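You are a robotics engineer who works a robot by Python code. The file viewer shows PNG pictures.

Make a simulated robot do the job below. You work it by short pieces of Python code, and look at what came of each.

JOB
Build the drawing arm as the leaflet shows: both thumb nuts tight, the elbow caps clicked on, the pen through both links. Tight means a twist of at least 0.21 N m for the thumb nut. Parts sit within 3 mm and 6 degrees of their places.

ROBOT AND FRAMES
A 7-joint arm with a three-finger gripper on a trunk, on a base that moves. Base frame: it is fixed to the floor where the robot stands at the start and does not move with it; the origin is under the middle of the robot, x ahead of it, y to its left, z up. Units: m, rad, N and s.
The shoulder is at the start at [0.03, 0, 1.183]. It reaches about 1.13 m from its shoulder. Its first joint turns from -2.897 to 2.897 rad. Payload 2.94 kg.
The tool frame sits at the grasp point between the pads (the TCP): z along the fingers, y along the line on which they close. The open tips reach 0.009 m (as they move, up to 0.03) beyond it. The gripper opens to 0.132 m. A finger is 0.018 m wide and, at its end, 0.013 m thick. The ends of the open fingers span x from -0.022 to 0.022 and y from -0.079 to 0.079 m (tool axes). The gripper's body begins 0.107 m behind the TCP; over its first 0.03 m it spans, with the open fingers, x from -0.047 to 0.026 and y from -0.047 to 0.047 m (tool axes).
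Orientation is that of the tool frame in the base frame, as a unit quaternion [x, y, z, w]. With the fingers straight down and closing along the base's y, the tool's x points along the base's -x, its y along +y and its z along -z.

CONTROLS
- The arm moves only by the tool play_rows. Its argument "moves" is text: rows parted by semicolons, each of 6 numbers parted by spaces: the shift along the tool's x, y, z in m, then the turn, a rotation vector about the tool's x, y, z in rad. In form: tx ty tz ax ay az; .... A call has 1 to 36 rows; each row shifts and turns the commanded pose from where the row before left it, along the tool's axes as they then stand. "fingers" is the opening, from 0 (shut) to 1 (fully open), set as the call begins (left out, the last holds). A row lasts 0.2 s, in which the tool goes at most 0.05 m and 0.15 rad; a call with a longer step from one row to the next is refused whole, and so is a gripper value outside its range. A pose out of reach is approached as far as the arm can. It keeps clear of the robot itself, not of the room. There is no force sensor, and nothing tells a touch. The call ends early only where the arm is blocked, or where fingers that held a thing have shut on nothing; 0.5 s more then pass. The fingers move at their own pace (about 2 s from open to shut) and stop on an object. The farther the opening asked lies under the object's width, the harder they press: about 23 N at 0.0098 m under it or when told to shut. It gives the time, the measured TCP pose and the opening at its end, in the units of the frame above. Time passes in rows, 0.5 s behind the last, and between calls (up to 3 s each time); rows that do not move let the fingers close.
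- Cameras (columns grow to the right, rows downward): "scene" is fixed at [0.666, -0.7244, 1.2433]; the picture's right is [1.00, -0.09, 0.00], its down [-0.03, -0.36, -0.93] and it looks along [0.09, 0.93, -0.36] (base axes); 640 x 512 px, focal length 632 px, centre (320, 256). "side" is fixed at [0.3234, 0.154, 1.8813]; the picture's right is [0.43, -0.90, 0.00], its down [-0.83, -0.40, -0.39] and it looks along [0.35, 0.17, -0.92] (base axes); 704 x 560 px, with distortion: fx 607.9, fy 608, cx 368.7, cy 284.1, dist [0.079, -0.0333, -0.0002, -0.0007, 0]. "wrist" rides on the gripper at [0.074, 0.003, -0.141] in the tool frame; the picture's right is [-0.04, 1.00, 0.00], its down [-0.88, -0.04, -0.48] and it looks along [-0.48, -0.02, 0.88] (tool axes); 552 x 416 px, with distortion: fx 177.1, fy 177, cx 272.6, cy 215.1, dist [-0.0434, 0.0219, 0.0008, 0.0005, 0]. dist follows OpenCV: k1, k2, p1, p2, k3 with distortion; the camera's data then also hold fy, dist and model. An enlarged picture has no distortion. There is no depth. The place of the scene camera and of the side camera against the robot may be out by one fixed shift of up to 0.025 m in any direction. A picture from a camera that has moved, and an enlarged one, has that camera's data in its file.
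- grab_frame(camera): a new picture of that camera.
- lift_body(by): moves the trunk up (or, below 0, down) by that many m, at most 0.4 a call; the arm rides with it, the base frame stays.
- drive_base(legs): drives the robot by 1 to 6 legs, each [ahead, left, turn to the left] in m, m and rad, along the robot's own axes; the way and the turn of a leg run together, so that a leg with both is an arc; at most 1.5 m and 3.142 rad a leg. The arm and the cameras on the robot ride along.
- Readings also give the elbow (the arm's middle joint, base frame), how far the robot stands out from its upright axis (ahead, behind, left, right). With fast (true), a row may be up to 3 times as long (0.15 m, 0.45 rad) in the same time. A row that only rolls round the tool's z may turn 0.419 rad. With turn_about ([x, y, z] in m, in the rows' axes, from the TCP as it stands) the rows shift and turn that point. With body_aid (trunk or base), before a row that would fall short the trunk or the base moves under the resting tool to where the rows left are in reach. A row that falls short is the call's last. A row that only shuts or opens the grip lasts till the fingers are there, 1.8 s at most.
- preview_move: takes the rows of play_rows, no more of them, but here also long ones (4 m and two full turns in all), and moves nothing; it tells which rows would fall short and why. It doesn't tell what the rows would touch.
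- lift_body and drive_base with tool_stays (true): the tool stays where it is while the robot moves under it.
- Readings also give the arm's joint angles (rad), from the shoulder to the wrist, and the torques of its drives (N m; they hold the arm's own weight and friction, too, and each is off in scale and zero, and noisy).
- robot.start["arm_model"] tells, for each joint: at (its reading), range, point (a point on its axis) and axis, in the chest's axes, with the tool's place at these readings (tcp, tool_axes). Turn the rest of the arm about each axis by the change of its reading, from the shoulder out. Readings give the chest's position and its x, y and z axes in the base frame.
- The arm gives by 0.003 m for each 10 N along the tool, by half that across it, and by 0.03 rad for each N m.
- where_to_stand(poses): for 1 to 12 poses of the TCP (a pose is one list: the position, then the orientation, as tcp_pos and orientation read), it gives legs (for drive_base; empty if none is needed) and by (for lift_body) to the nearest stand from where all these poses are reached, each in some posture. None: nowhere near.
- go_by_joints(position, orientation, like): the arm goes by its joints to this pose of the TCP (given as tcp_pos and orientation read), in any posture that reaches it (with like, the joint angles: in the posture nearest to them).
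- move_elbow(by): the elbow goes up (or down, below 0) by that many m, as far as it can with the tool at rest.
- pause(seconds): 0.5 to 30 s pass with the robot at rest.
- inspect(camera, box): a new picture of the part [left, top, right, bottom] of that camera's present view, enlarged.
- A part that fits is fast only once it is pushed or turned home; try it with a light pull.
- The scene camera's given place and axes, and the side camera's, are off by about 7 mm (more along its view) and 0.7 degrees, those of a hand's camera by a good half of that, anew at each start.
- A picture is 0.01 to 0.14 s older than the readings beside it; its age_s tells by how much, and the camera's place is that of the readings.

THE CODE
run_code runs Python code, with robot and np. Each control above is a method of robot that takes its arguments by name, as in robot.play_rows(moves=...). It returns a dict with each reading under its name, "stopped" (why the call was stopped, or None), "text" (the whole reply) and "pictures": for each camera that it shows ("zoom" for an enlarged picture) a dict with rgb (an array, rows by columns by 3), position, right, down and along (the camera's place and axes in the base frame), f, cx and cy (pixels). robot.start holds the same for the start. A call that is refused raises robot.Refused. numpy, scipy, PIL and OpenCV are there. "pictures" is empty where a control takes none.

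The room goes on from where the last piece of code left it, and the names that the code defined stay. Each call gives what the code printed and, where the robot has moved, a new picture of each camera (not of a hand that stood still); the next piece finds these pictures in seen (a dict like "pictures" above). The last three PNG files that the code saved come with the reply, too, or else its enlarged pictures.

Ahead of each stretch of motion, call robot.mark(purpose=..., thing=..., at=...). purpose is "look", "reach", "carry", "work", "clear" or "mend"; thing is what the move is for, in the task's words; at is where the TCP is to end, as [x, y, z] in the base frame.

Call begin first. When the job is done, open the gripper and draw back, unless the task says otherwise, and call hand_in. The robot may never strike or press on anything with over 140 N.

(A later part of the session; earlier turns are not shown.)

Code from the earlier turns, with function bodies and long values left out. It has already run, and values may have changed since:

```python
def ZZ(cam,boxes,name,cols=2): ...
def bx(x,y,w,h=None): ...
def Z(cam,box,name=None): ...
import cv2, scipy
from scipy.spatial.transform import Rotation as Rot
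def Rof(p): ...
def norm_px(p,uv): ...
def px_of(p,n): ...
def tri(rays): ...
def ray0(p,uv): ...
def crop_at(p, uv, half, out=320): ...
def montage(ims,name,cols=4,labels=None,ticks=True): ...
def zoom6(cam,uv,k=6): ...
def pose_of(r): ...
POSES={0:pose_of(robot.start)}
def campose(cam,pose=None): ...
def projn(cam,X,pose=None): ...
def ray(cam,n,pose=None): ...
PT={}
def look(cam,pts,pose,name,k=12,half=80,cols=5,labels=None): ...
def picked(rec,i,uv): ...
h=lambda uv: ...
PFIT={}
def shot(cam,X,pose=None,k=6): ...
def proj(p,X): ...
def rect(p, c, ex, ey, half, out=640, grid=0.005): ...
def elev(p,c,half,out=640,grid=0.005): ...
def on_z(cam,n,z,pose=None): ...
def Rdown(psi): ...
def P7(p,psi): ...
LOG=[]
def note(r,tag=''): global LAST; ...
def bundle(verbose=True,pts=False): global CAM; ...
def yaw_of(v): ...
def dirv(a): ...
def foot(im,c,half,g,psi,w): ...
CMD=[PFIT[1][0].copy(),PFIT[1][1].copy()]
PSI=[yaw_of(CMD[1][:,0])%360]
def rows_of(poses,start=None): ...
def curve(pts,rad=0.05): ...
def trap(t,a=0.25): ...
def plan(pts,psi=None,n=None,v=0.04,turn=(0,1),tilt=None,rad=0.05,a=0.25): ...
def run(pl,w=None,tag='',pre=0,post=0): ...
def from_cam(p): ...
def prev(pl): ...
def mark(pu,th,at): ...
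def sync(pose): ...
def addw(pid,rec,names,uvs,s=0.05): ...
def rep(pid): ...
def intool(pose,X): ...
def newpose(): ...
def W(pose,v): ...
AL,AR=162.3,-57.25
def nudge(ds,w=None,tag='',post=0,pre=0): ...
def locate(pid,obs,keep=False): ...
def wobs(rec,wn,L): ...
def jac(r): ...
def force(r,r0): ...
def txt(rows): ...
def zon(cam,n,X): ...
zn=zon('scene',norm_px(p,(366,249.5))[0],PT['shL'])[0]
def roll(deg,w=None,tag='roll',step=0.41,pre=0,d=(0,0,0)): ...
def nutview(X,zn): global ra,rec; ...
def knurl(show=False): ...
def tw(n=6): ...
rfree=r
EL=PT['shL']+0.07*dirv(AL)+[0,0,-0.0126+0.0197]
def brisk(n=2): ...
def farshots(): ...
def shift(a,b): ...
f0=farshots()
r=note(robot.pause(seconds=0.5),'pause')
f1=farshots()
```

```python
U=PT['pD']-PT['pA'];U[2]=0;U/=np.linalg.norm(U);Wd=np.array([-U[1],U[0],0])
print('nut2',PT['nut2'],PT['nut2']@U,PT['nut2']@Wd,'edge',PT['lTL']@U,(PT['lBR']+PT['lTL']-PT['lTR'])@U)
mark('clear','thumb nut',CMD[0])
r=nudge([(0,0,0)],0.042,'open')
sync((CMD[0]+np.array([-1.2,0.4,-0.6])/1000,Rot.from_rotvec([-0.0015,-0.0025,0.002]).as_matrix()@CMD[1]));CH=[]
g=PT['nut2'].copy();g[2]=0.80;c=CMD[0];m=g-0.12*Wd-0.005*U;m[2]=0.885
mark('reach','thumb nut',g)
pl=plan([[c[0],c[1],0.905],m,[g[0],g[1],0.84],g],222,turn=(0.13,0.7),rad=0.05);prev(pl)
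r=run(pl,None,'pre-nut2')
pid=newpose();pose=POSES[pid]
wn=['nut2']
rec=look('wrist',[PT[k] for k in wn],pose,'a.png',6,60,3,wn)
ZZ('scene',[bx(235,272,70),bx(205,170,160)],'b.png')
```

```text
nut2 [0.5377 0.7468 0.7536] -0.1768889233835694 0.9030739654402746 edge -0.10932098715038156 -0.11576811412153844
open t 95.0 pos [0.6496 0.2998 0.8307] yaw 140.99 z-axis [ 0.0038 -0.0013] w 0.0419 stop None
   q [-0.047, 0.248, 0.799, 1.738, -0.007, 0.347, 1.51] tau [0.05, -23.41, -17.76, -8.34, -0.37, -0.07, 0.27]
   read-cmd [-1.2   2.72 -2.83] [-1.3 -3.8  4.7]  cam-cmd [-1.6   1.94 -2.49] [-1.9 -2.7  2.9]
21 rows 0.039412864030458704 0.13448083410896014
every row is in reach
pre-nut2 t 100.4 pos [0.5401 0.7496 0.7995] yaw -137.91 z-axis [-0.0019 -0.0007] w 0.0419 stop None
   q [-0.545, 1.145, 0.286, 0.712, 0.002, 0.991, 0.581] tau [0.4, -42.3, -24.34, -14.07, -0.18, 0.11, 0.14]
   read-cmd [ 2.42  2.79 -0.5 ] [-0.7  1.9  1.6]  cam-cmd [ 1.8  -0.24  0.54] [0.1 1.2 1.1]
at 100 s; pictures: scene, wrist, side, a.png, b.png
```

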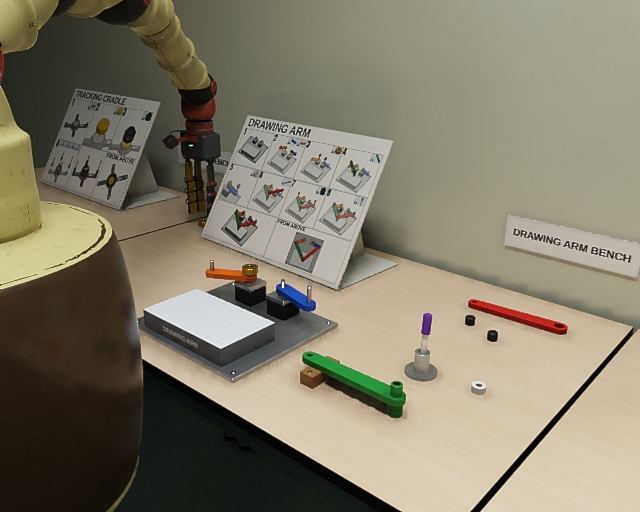

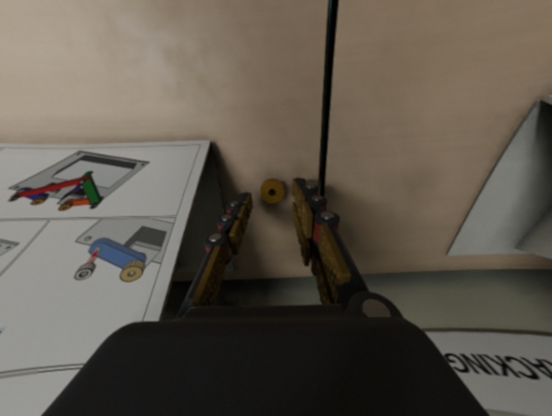

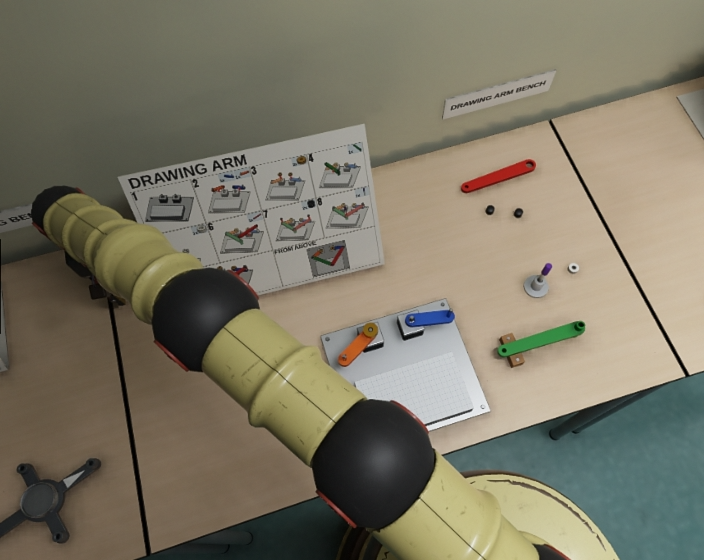

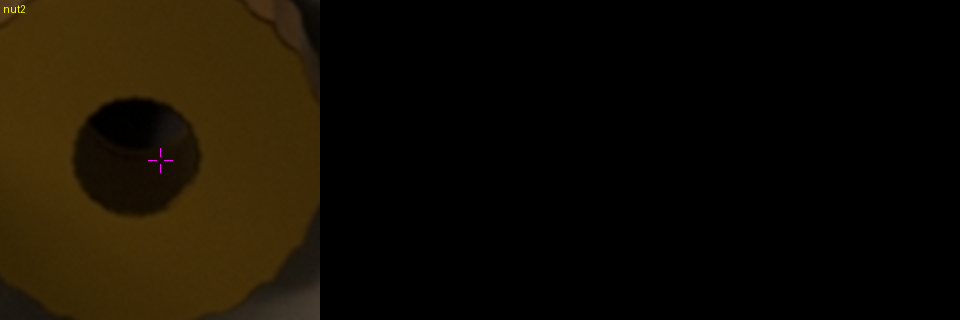

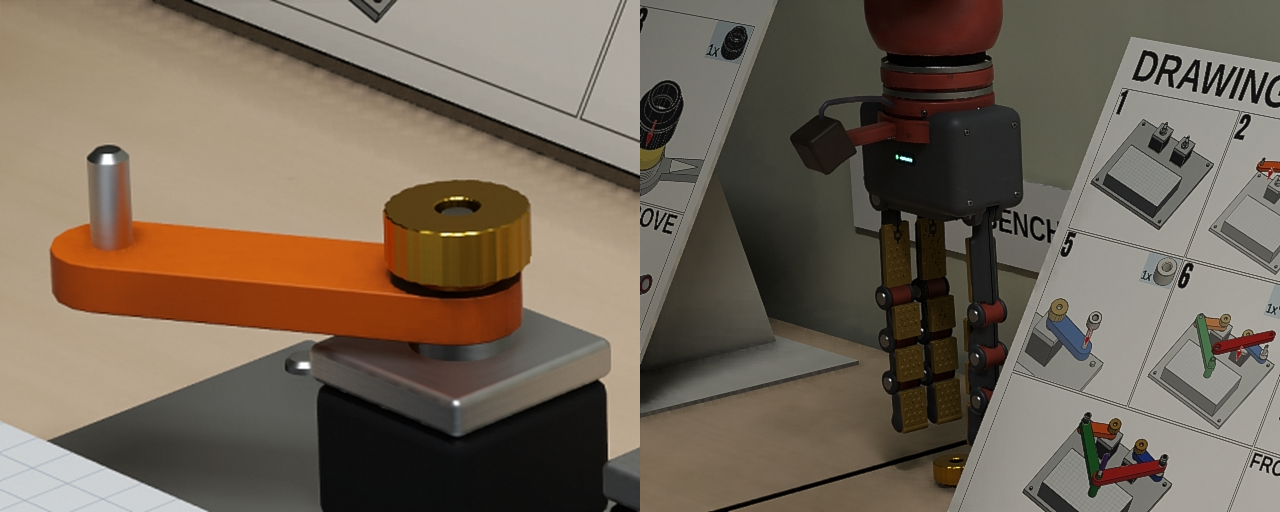

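```python
pose=locate(pid,wobs(rec,wn,[(0,(137,157),.05)]))
e=pose[0]-CMD[0]
g=PT['nut2']-Rdown(222)@np.array([0,0.0002,0]);g[2]=PT['nut2'][2]+0.0195
mark('reach','thumb nut',g)
r=run(plan([g-e],n=4),None,'down')
r=nudge([(0,0,0)],0.014,'grip')
pid=newpose();pose=POSES[pid]
rec=look('wrist',[PT['nut2']],pose,'a.png',6,110,3)
Z('scene',bx(203,215,53),'b.png');None
```

```text
loc [-0.87  1.41  0.03  0.12  0.08 -0.  ] maxres 0.1
true [0.5386 0.748  0.8006] yaw -137.94 z-axis [-0.0013  0.0003] true-cmd [0.92 1.16 0.57] [0.3 1.3 1.1]
down t 101.6 pos [0.5366 0.7473 0.7721] yaw -137.91 z-axis [-0.0019 -0.0007] w 0.0419 stop None
   q [-0.546, 1.189, 0.288, 0.691, 0.002, 0.967, 0.585] tau [0.21, -42.26, -24.22, -13.98, -0.16, 0.1, 0.21]
   read-cmd [-0.3  1.8 -0.4] [-0.7  1.9  1.6]  cam-cmd [-1.18  1.51 -0.08] [0.7 2.1 2.1]
grip t 102.7 pos [0.5366 0.7471 0.7717] yaw -137.91 z-axis [-0.0037 -0.0014] w 0.0272 stop None
   q [-0.546, 1.19, 0.286, 0.689, 0.002, 0.969, 0.585] tau [0.24, -43.35, -24.49, -14.41, -0.26, 0.03, 0.21]
   read-cmd [-0.3  1.6 -0.8] [-1.4  3.7  1.6]  cam-cmd [-1.2   1.24 -0.58] [-1.2  2.2  2.1]
at 103 s; pictures: scene, wrist, side, a.png, b.png
```

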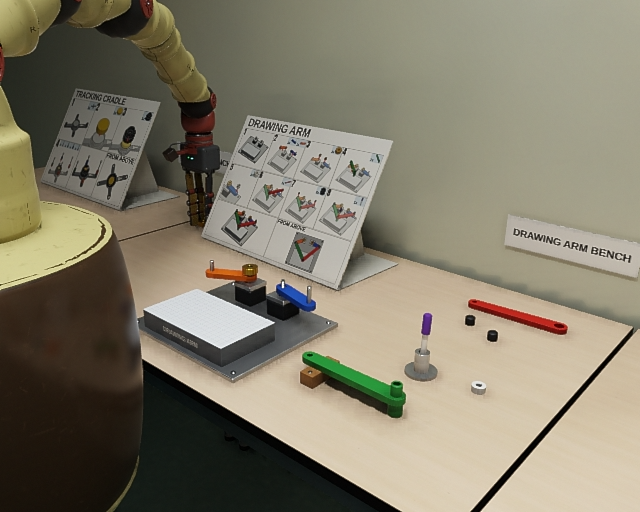

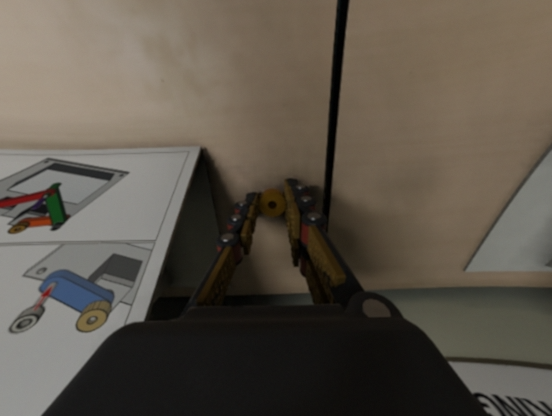

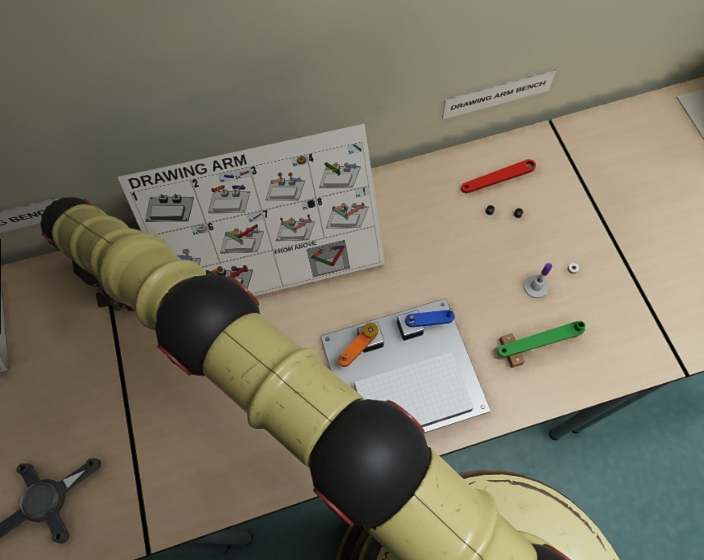

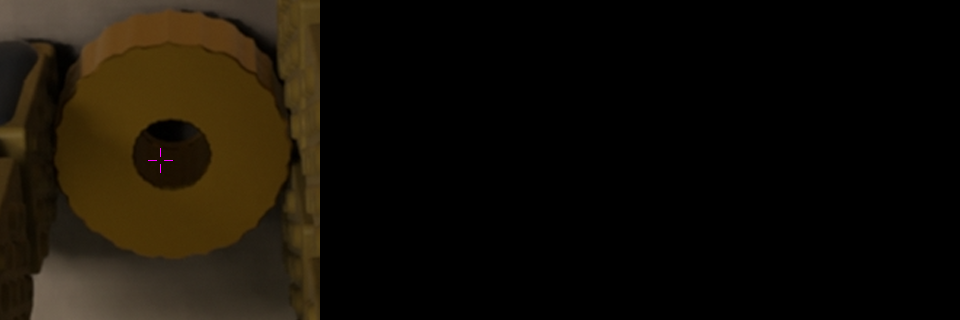

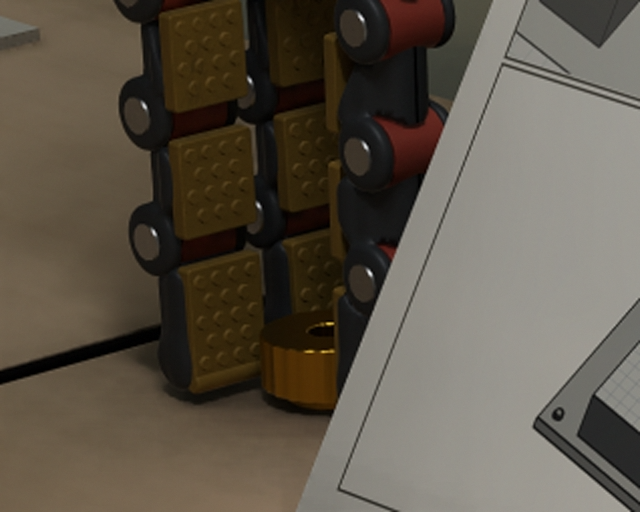

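```python
nT=intool(pose,on_z('wrist',picked(rec,0,(172,154.5)),PT['nut2'][2],pose));print(nT*1000)
psi=381.5
tgt=PT['shR']+[0,0,0.014+0.004]-Rdown(psi)@nT;c=CMD[0];m=c-0.15*Wd;m[2]=0.89
mark('carry','thumb nut',tgt)
pl=plan([[c[0],c[1],0.83],m,[tgt[0],tgt[1],0.895],tgt],psi,turn=(0.22,0.97),rad=0.06);prev(pl)
print([(round(p@U,3),round(p@Wd,3),round(p[2],3),round(yaw_of(R[:,0]))) for p,R in pl[0]])
r=run(pl,None,'over-shR')
pid=newpose();pose=POSES[pid]
wn=['shL','pA','pB','pC','pD','sC','sD','lBR','ghole']
rec=look('wrist',[PT[k] for k in wn]+[W(pose,nT)],pose,'a.png',6,60,5,wn+['n'])
```

```text
[-0.9294  0.1375 18.3524]
30 rows 0.031479457497234804 0.14059596752176606
every row is in reach
[(np.float64(-0.176), np.float64(0.902), np.float64(0.775), -138), (np.float64(-0.176), np.float64(0.902), np.float64(0.781), -138), (np.float64(-0.176), np.float64(0.902), np.float64(0.791), -138), (np.float64(-0.176), np.float64(0.899), np.float64(0.806), -138), (np.float64(-0.176), np.float64(0.89), np.float64(0.822), -138), (np.float64(-0.176), np.float64(0.873), np.float64(0.838), -138), (np.float64(-0.176), np.float64(0.849), np.float64(0.851), -138), (np.float64(-0.176), np.float64(0.821), np.float64(0.862), -135), (np.float64(-0.175), np.float64(0.791), np.float64(0.874), -129), (np.float64(-0.163), np.float64(0.765), np.float64(0.884), -121), (np.float64(-0.137), np.float64(0.748), np.float64(0.89), -113), (np.float64(-0.107), np.float64(0.741), np.float64(0.891), -105), (np.float64(-0.076), np.float64(0.736), np.float64(0.891), -97), (np.float64(-0.044), np.float64(0.732), np.float64(0.891), -89), (np.float64(-0.013), np.float64(0.727), np.float64(0.892), -81), (np.float64(0.018), np.float64(0.722), np.float64(0.892), -73), (np.float64(0.049), np.float64(0.718), np.float64(0.892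), -65), (np.float64(0.08), np.float64(0.713), np.float64(0.893), -57), (np.float64(0.111), np.float64(0.708), np.float64(0.893), -49), (np.float64(0.142), np.float64(0.704), np.float64(0.893), -41), (np.float64(0.173), np.float64(0.699), np.float64(0.894), -33), (np.float64(0.205), np.float64(0.694), np.float64(0.894), -25), (np.float64(0.235), np.float64(0.69), np.float64(0.894), -17), (np.float64(0.262), np.float64(0.686), np.float64(0.894), -9), (np.float64(0.285), np.float64(0.682), np.float64(0.89), -1), (np.float64(0.3), np.float64(0.68), np.float64(0.88), 7), (np.float64(0.306), np.float64(0.679), np.float64(0.867), 15), (np.float64(0.307), np.float64(0.679), np.float64(0.857), 20), (np.float64(0.307), np.float64(0.679), np.float64(0.85), 21), (np.float64(0.307), np.float64(0.679), np.float64(0.848), 21)]
over-shR t 109.6 pos [0.7068 0.2443 0.8462] yaw 21.68 z-axis [-0.0047  0.0032] w 0.0272 stop None
   q [0.134, 0.232, 0.78, 1.742, 0.016, 0.384, -2.896] tau [0.04, -23.78, -18.82, -8.77, -0.32, 0.08, 0.25]
   read-cmd [ 1.72  3.66 -1.98] [3.2 4.7 3.1]  cam-cmd [ 2.31  1.45 -2.02] [5.  3.9 4. ]
at 110 s; pictures: scene, wrist, side, a.png
```

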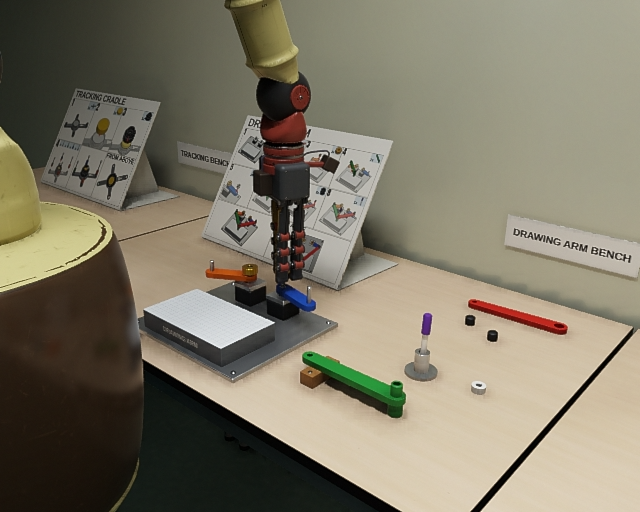

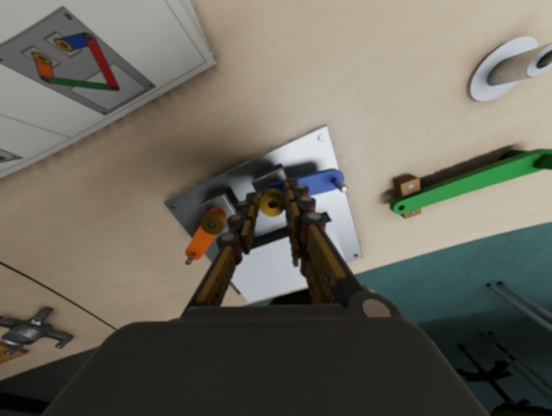

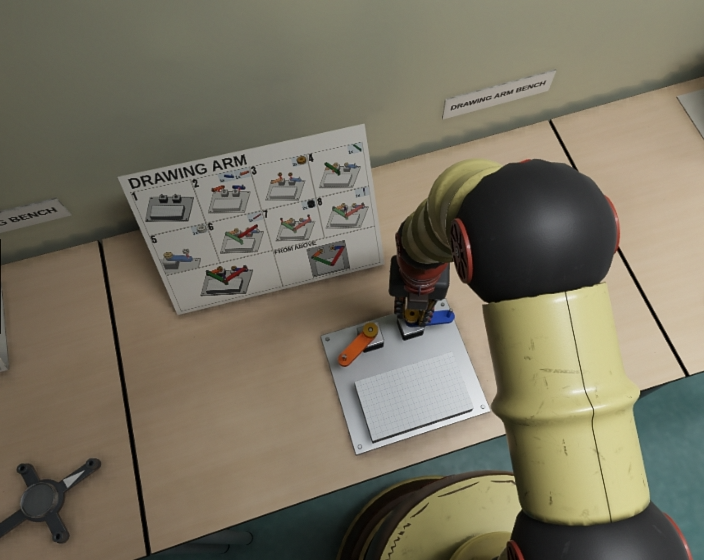

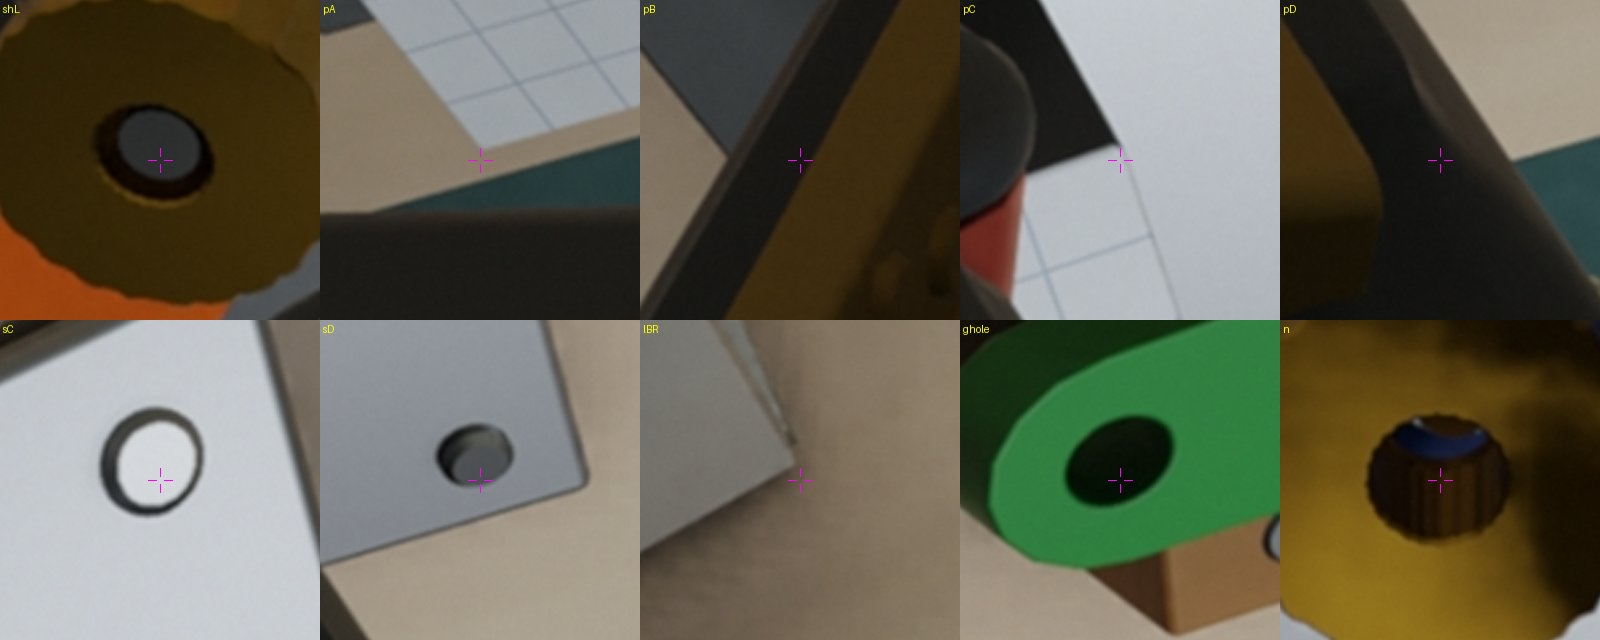

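```python
addw(pid,rec,wn,[(160,144),None,None,None,None,(156.5,463),(479,462),None,(1119,461)]);addw(pid,rec,wn,[None,(483,151),None,(1121,143),None,None,None,(795,463)],0.15)
bundle();rep(pid);pose=PFIT[pid]
nT=intool(pose,on_z('wrist',picked(rec,9,(1438.5,478.5)),W(pose,nT)[2],pose));print(nT*1000)
e=(W(pose,nT+[0,0,0.014])-PT['shR'])*1000;print(e)
rb_=look('side',[W(pose,nT)],None,'c.png',12,120,3)
Z('scene',bx(283,272,53),'b.png');None
```

```text
cost 69.29399728956295 n 255
wrist [  0.6731   2.7276  -2.3602  -0.94   -11.4637   0.5238] [0.1594 0.171  0.2048 0.5001 0.6991 1.0328]
pose 0 [ 0.11 -1.   -0.1  -0.52 -0.73 -0.34]
pose 1 [ 1.24  0.98  0.05 -0.71 -0.05  0.91]
pose 2 [ 0.42 -0.74 -0.28 -0.98  0.09  0.09]
pose 3 [ 0.84  0.44 -0.52 -1.12  0.47 -0.04]
pose 4 [-0.78 -0.41  0.23  1.24 -0.06 -1.27]
pose 5 [-0.1   0.01  0.2   0.03  0.19 -0.14]
pose 6 [ 1.26  0.5   0.3   0.9  -0.01  0.02]
pose 7 [-0.38 -0.05 -1.07 -0.9  -0.79  0.88]
pose 10 [-0.93  0.19 -0.13  0.32  0.56  0.74]
pose 12 [-0.54  0.4   0.61  0.8   0.29 -0.01]
pose 29 [-0.86 -0.32  0.65 -1.45  0.38 -1.54]
true [0.7065 0.2418 0.8468] yaw 21.64 z-axis [-0.0043  0.0036] true-cmd [ 1.45  1.13 -1.37] [3.6 4.3 2.5]
[-0.8445  0.0484 18.3526]
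[1.2348 1.2985 2.7354]
at 110 s; pictures: c.png, b.png
```

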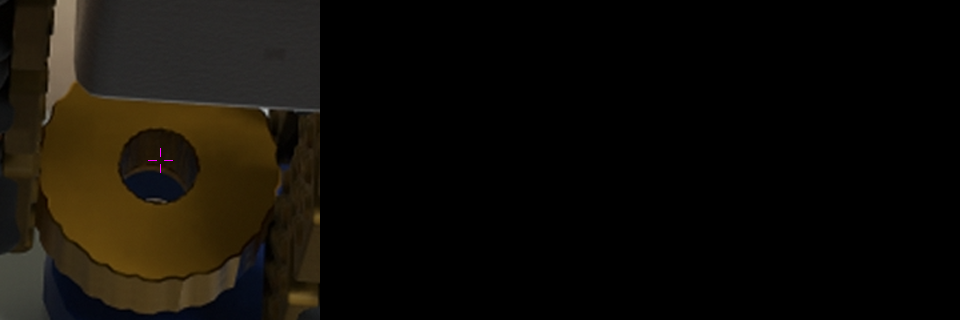

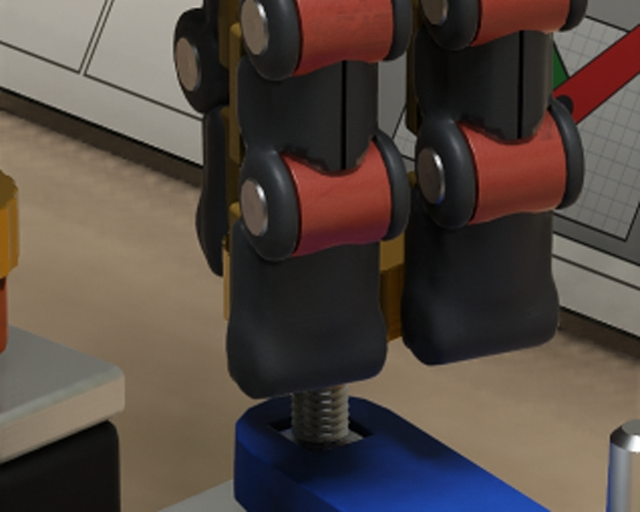

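```python
N,er=tri([ray('wrist',picked(rec,9,(1438.5,478.5)),pose),ray('side',picked(rb_,0,(159,166)))]);nT=intool(pose,N);print(nT*1000,er)
e=(W(pose,nT+[0,0,0.014])-PT['shR'])*1000;print(e);rfree=LAST
r=nudge([(-e[0],-e[1],-0.3),(-e[0],-e[1],-e[2]+0.3),(-e[0],-e[1],-e[2]-1.5),(-e[0],-e[1],-e[2]-4)],tag='set');F=force(r,rfree)
if F[2]>-4.5:
    r=nudge([(0,0,-3),(0,0,-5)],tag='set');F=force(r,rfree)
pid=newpose();pose=POSES[pid]
rec=look('wrist',[PT[k] for k in wn]+[W(pose,nT)],pose,'a.png',6,60,5,wn+['n'])
```

```text
[-1.2506  0.0143 19.2229] [np.float64(3.563304421187454e-06), np.float64(3.5633044212075947e-06)]
[0.841  1.1836 1.8663]
set t 110.8 pos [0.706  0.2421 0.8387] yaw 21.68 z-axis [-0.0047  0.0032] w 0.0272 stop None
   q [0.136, 0.239, 0.789, 1.742, 0.017, 0.368, -2.899] tau [0.29, -24.44, -18.43, -8.3, -0.28, 0.05, 0.22]
   read-cmd [ 1.76  2.64 -3.61] [3.2 4.7 3.1]  cam-cmd [-0.19  1.63 -1.8 ] [4.1 1.6 0.9]
   force on the world [-0.1 -0.1 -0.1] (big joints only [-0.8 -1.3  1.8] ) twist -0.03
set t 111.4 pos [0.7066 0.2416 0.8377] yaw 21.79 z-axis [-0.0027  0.0035] w 0.0272 stop None
   q [0.134, 0.244, 0.791, 1.738, 0.014, 0.365, -2.896] tau [-0.69, -21.65, -16.49, -7.15, -0.27, 0.2, 0.27]
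   read-cmd [2.36 2.14 0.39] [3.6 2.7 5. ]  cam-cmd [0.03 0.97 0.75] [4.2 2.3 1.9]
   force on the world [-1.1  0.5 -5. ] (big joints only [-2.1  0.4 -3.6] ) twist 0.02
at 111 s; pictures: scene, wrist, side, a.png
```

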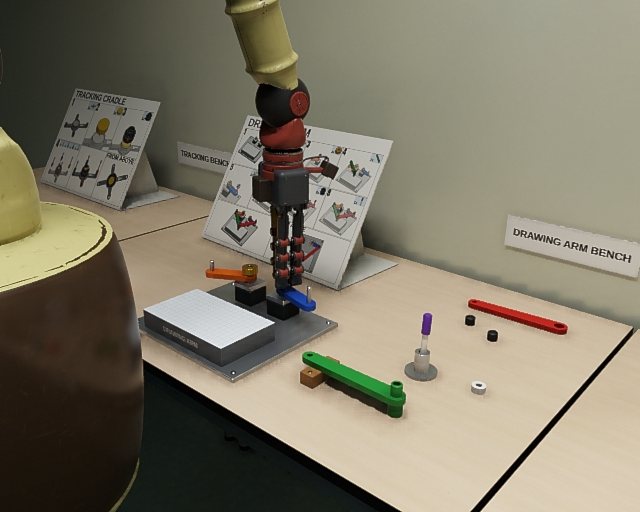

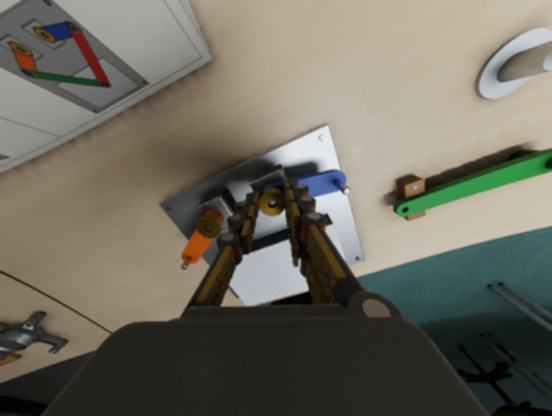

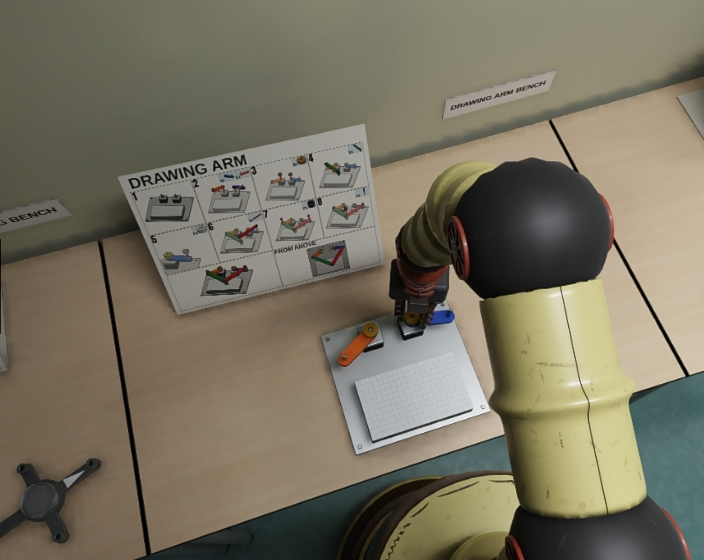

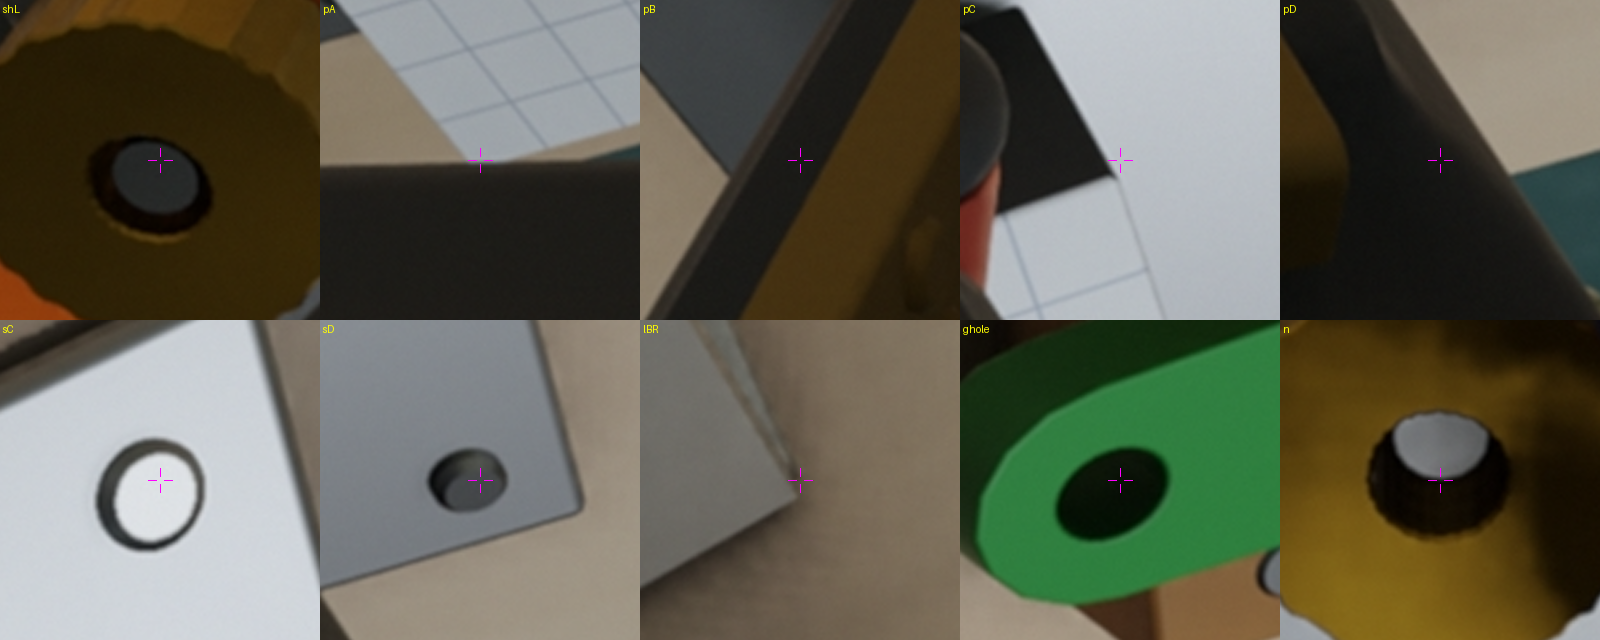

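```python
pose=locate(pid,wobs(rec,wn,[(0,(155,177),.05),(3,(1116,175),.15),(5,(155,497),.05),(6,(472,487),.08),(7,(799,496),.15),(8,(1113,494),.06)]))
print('tcp-shaft',(W(pose,[0,0,0.025])-PT['shR'])*1000)
def rollc(deg,cen,w=None,tag='roll',d=(0,0,0),pre=0,step=0.41):
    a=np.radians(deg);n=int(np.ceil(abs(a)/step))+1;ws=np.ones(n);ws[0]=ws[-1]=0.5;cs=np.cumsum(ws)/ws.sum()
    c=CMD[0].copy();R_=CMD[1].copy();d=np.array(d)/1000;Rz=lambda t:R_@Rot.from_rotvec([0,0,t*a]).as_matrix();cen=np.array(cen)
    return run(([(c+d*t+R_@cen-Rz(t)@cen,Rz(t)) for t in cs],PSI[0]-deg),w,tag,pre=pre)
cen=np.array([-0.001,0,0]);AX=CMD[0]+CMD[1]@cen
mark('work','thumb nut',CMD[0])
try: r=rollc(332,cen,None,'screw',d=(0,0,-0.5))
except robot.Refused as ex:
    print(ex);r=roll(332,None,'screw',d=np.r_[(AX-CMD[0])[:2]*1000,-0.5])
force(r,rfree);print(knurl())
_=nutview(PT['shR'],PT['shR'][2]+0.005)
```

```text
loc [ 1.21  0.11 -0.5  -1.42  0.74  0.77] maxres 1.9
true [0.7055 0.2405 0.8376] yaw 21.65 z-axis [-0.0031  0.0028] true-cmd [1.23 1.08 0.26] [2.8 3.1 2.7]
tcp-shaft [1.0093 0.382  0.8461]
screw t 115.2 pos [0.7051 0.2422 0.8358] yaw 49.29 z-axis [0.0055 0.0025] w 0.0272 stop None
   q [0.133, 0.248, 0.785, 1.745, 0.005, 0.354, 2.916] tau [1.83, -22.65, -16.37, -6.71, -0.54, 0.45, 0.17]
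   read-cmd [ 1.14  2.35 -1.01] [ 2.5 -5.4 -3.7]  cam-cmd [ 0.73  1.   -0.61] [ 2.3 -3.5 -3. ]
   force on the world [ 0.5 -3.5 -3.1] (big joints only [-0.1 -5.  -0.9] ) twist -0.08
(np.float64(-1.53), np.float64(1.31), np.float64(1.0))
at 115 s; pictures: scene, wrist, side, a.png
```

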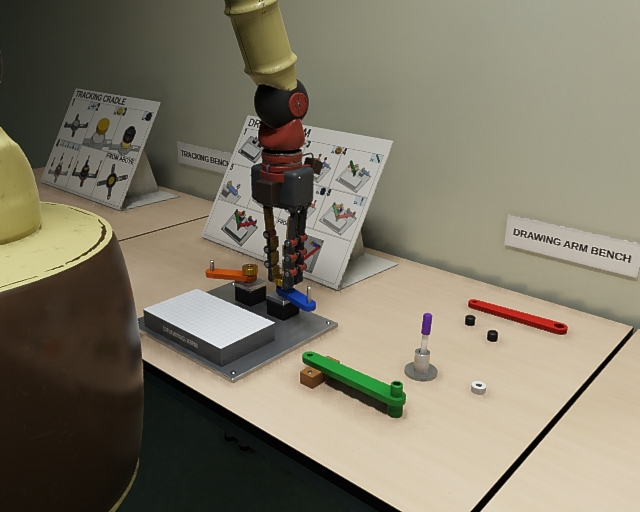

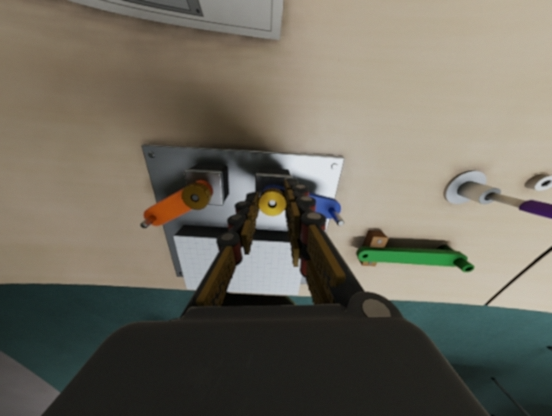

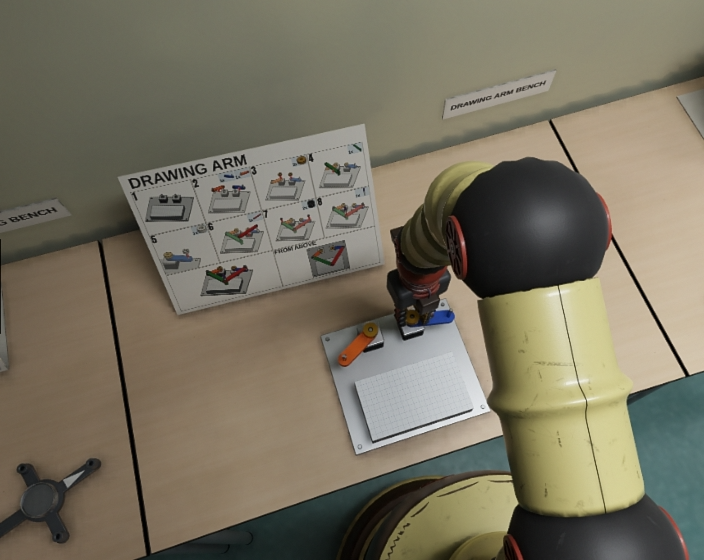

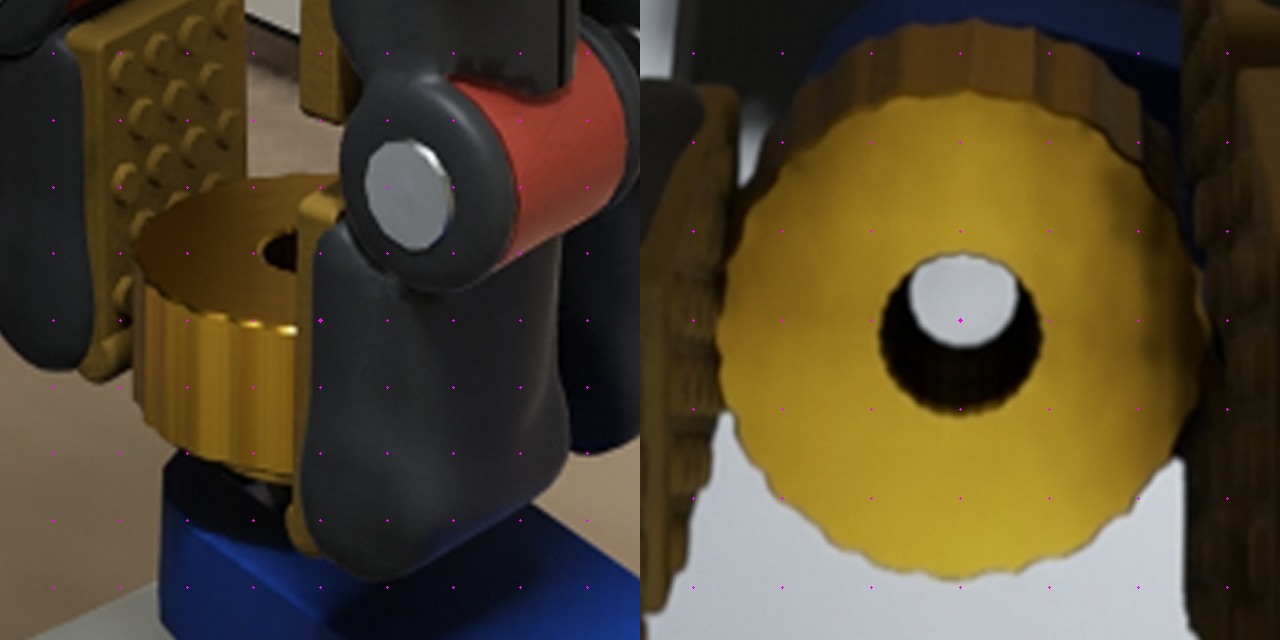

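```python
ims=[]
for i in range(3):
    d=np.r_[(AX-CMD[0])[:2]*1000+[0,0.3],1.0] if i==0 else (0,0,0)
    r=roll(-332,0.037,'back',pre=1,d=d);rfree=r
    r=roll(332,0.015,'screw',pre=1,d=(0,0,-1.15));force(r,rfree);print(knurl())
    ims+=list(nutview(PT['shR'],PT['shR'][2]+0.003))
montage(ims[2:],'a.png',2,ticks=False)
```

```text
back t 119.6 pos [0.7045 0.2414 0.8361] yaw 22.01 z-axis [ 0.0008 -0.0039] w 0.0372 stop None
   q [0.129, 0.25, 0.78, 1.747, -0.005, 0.36, -2.876] tau [0.72, -23.32, -18.3, -8.6, -0.34, 0.11, 0.22]
   read-cmd [ 1.19  2.01 -1.71] [-3.9 -0.7  9. ]  cam-cmd [ 0.4   0.28 -0.28] [-4.5 -1.1  8. ]
screw t 124.0 pos [0.7037 0.2419 0.8345] yaw 49.69 z-axis [-0.0028 -0.0035] w 0.0268 stop None
   q [0.133, 0.258, 0.777, 1.747, 0.003, 0.36, 2.911] tau [-0.08, -23.61, -18.65, -9.35, -0.13, -0.57, 0.14]
   read-cmd [ 0.39  2.51 -2.16] [-3.5  2.8  3.4]  cam-cmd [ 0.31  0.02 -0.37] [-1.   2.7  4.5]
   force on the world [ 0.7  3.  -2.2] (big joints only [-0.   2.2 -0.6] ) twist -0.08
(np.float64(-4.05), np.float64(1.27), np.float64(1.0))
back t 128.3 pos [0.705  0.2416 0.8344] yaw 21.68 z-axis [0.0012 0.0043] w 0.0371 stop None
   q [0.133, 0.255, 0.777, 1.749, 0.012, 0.353, -2.89] tau [0.57, -23.42, -18.34, -8.46, -0.25, 0.08, 0.24]
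   read-cmd [ 1.69  2.21 -2.26] [ 4.3 -1.2  3.1]  cam-cmd [ 1.03  0.55 -0.77] [ 4.1 -0.2  3. ]
screw t 132.7 pos [0.7045 0.2419 0.8337] yaw 49.54 z-axis [0. 0.] w 0.0269 stop None
   q [0.131, 0.264, 0.77, 1.752, 0.005, 0.351, 2.915] tau [0.0, -23.81, -18.88, -9.17, -0.31, -0.31, 0.07]
   read-cmd [ 1.19  2.51 -1.81] [0.  0.  0.7]  cam-cmd [ 1.6   1.55 -0.85] [ 0.5 -0.3  0.3]
   force on the world [ 1.   1.1 -0.5] (big joints only [ 0.1  1.7 -0.1] ) twist -0.17
(np.float64(-6.76), np.float64(1.38), np.float64(0.98))
back t 136.9 pos [0.7064 0.2435 0.833 ] yaw 21.68 z-axis [0.002  0.0004] w 0.0365 stop None
   q [0.129, 0.258, 0.784, 1.742, -0.005, 0.353, -2.873] tau [0.66, -24.39, -17.84, -7.91, -0.22, -0.08, 0.25]
   read-cmd [ 3.09  4.11 -2.51] [ 0.4 -2.   3.1]  cam-cmd [ 0.98  2.13 -2.1 ] [-1.  -3.1  4.4]
screw t 141.4 pos [0.7053 0.2426 0.8327] yaw 49.69 z-axis [ 0.0008 -0.0018] w 0.0268 stop None
   q [0.131, 0.264, 0.777, 1.749, 0.002, 0.349, 2.915] tau [0.14, -25.01, -17.89, -7.64, -0.1, 0.2, 0.25]
   read-cmd [ 1.99  3.21 -1.66] [-1.8 -0.8  3.4]  cam-cmd [ 0.23  1.13 -2.51] [1.7 0.9 3.8]
   force on the world [-1.6  0.4  1.9] (big joints only [-1.5  0.3  1.9] ) twist 0.00
(np.float64(5.48), np.float64(1.3), np.float64(0.98))
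at 141 s; pictures: scene, wrist, side, a.png
```

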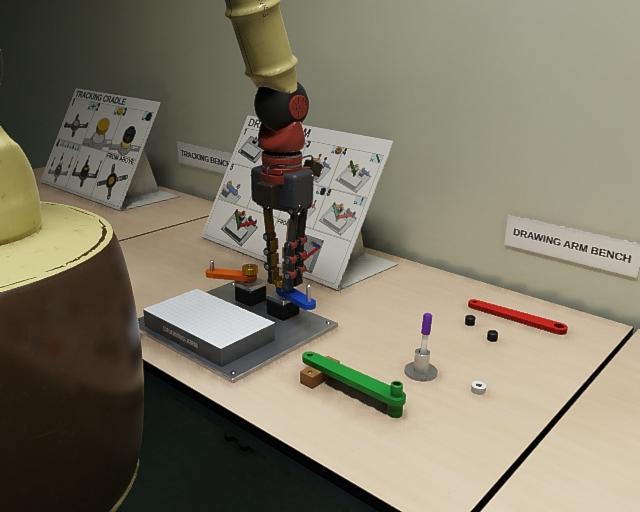

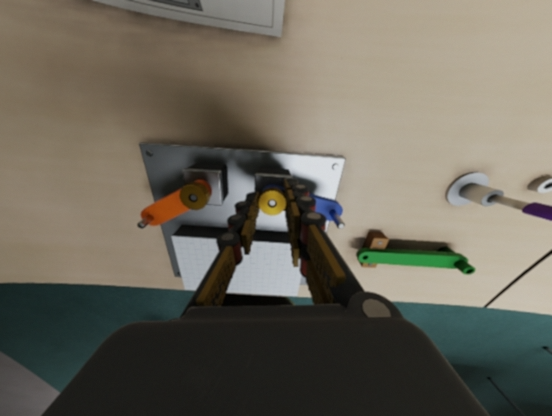

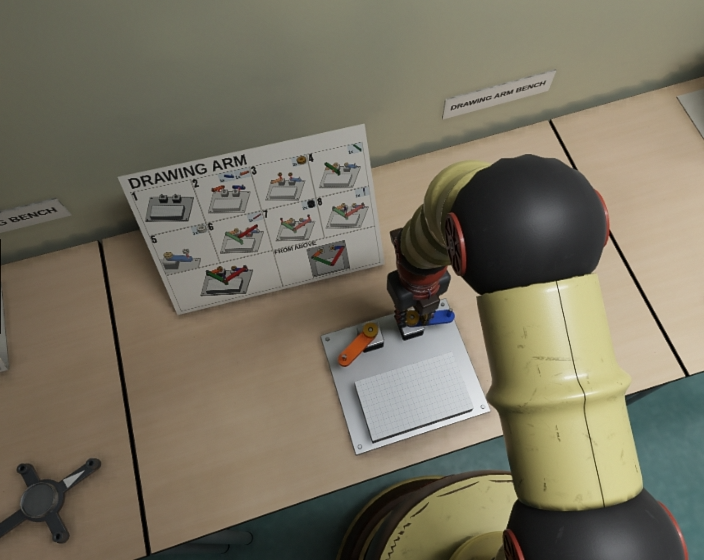

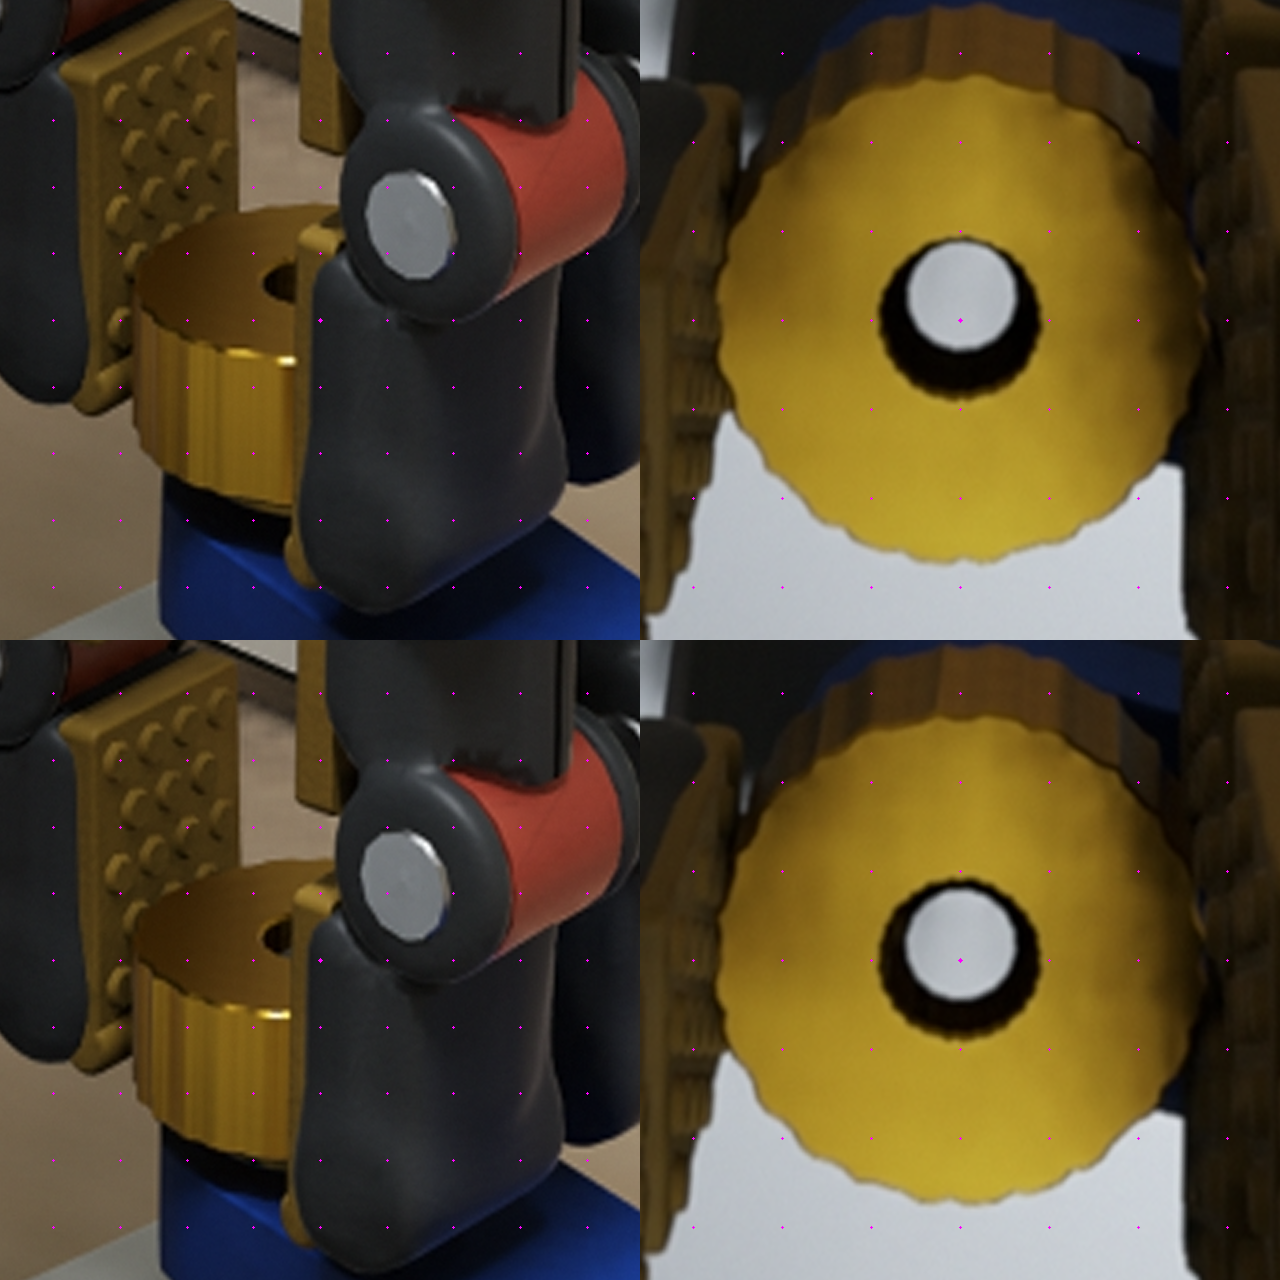

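```python
r=roll(-240,0.037,'back',pre=1,d=(0,0,0.6));rfree=r;print(knurl())
r=roll(150,0.0,'screw',pre=1,d=(0,0,-0.35));force(r,rfree);print(knurl())
ims=list(nutview(PT['shR'],PT['shR'][2]+0.002))
r=roll(21,None,'tighten',step=0.3);force(r,rfree);print(knurl())
ims+=list(nutview(PT['shR'],PT['shR'][2]+0.002))
montage(ims,'a.png',2,ticks=False)
ER=PT['shR']+0.07*dirv(AR)+[0,0,-0.0126+0.0298];EL=PT['shL']+0.07*dirv(AL)+[0,0,-0.0126+0.0197]
ra=look('scene',[EL,ER],None,'b.png',12,80,3);rb_=look('side',[EL,ER],None,'c.png',12,80,3)
```

```text
back t 145.2 pos [0.7039 0.2434 0.8326] yaw -70.37 z-axis [-0.0012 -0.0016] w 0.0371 stop None
   q [0.129, 0.258, 0.785, 1.74, 0.005, 0.354, -1.274] tau [0.53, -23.45, -18.14, -8.16, -0.37, 0.14, 0.18]
   read-cmd [ 0.59  4.01 -2.36] [-1.6  1.2  2.3]  cam-cmd [ 0.27  2.61 -2.26] [-0.   0.1  2. ]
(np.float64(6.47), np.float64(0.7), np.float64(1.0))
screw t 148.0 pos [0.7055 0.241  0.832 ] yaw 139.76 z-axis [0.0026 0.0012] w 0.027 stop None
   q [0.133, 0.262, 0.78, 1.745, 0.003, 0.349, 1.34] tau [0.5, -24.14, -19.12, -9.82, 0.0, -1.01, 0.36]
   read-cmd [ 2.19  1.61 -2.61] [ 1.2 -2.6  4.5]  cam-cmd [ 1.16  0.34 -2.01] [ 0.7 -0.6  3.2]
   force on the world [ 2.   4.1 -3. ] (big joints only [ 2.2  1.7 -1. ] ) twist 0.18
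(np.float64(6.62), np.float64(1.41), np.float64(1.0))
tighten t 149.0 pos [0.7053 0.2401 0.8315] yaw 118.56 z-axis [ 0.0007 -0.0027] w 0.027 stop None
   q [0.129, 0.264, 0.778, 1.745, -0.005, 0.354, 1.721] tau [0.72, -25.83, -19.76, -9.82, -0.21, -0.75, 0.29]
   read-cmd [ 1.99  0.71 -3.11] [-2.7 -0.7  1.1]  cam-cmd [ 0.65  1.46 -1.81] [-3.7  1.5  1.4]
   force on the world [2.  2.4 0.8] (big joints only [1.5 0.6 3.1] ) twist 0.11
(np.float64(6.85), np.float64(1.34), np.float64(0.94))
at 149 s; pictures: scene, wrist, side, a.png, b.png, c.png
```

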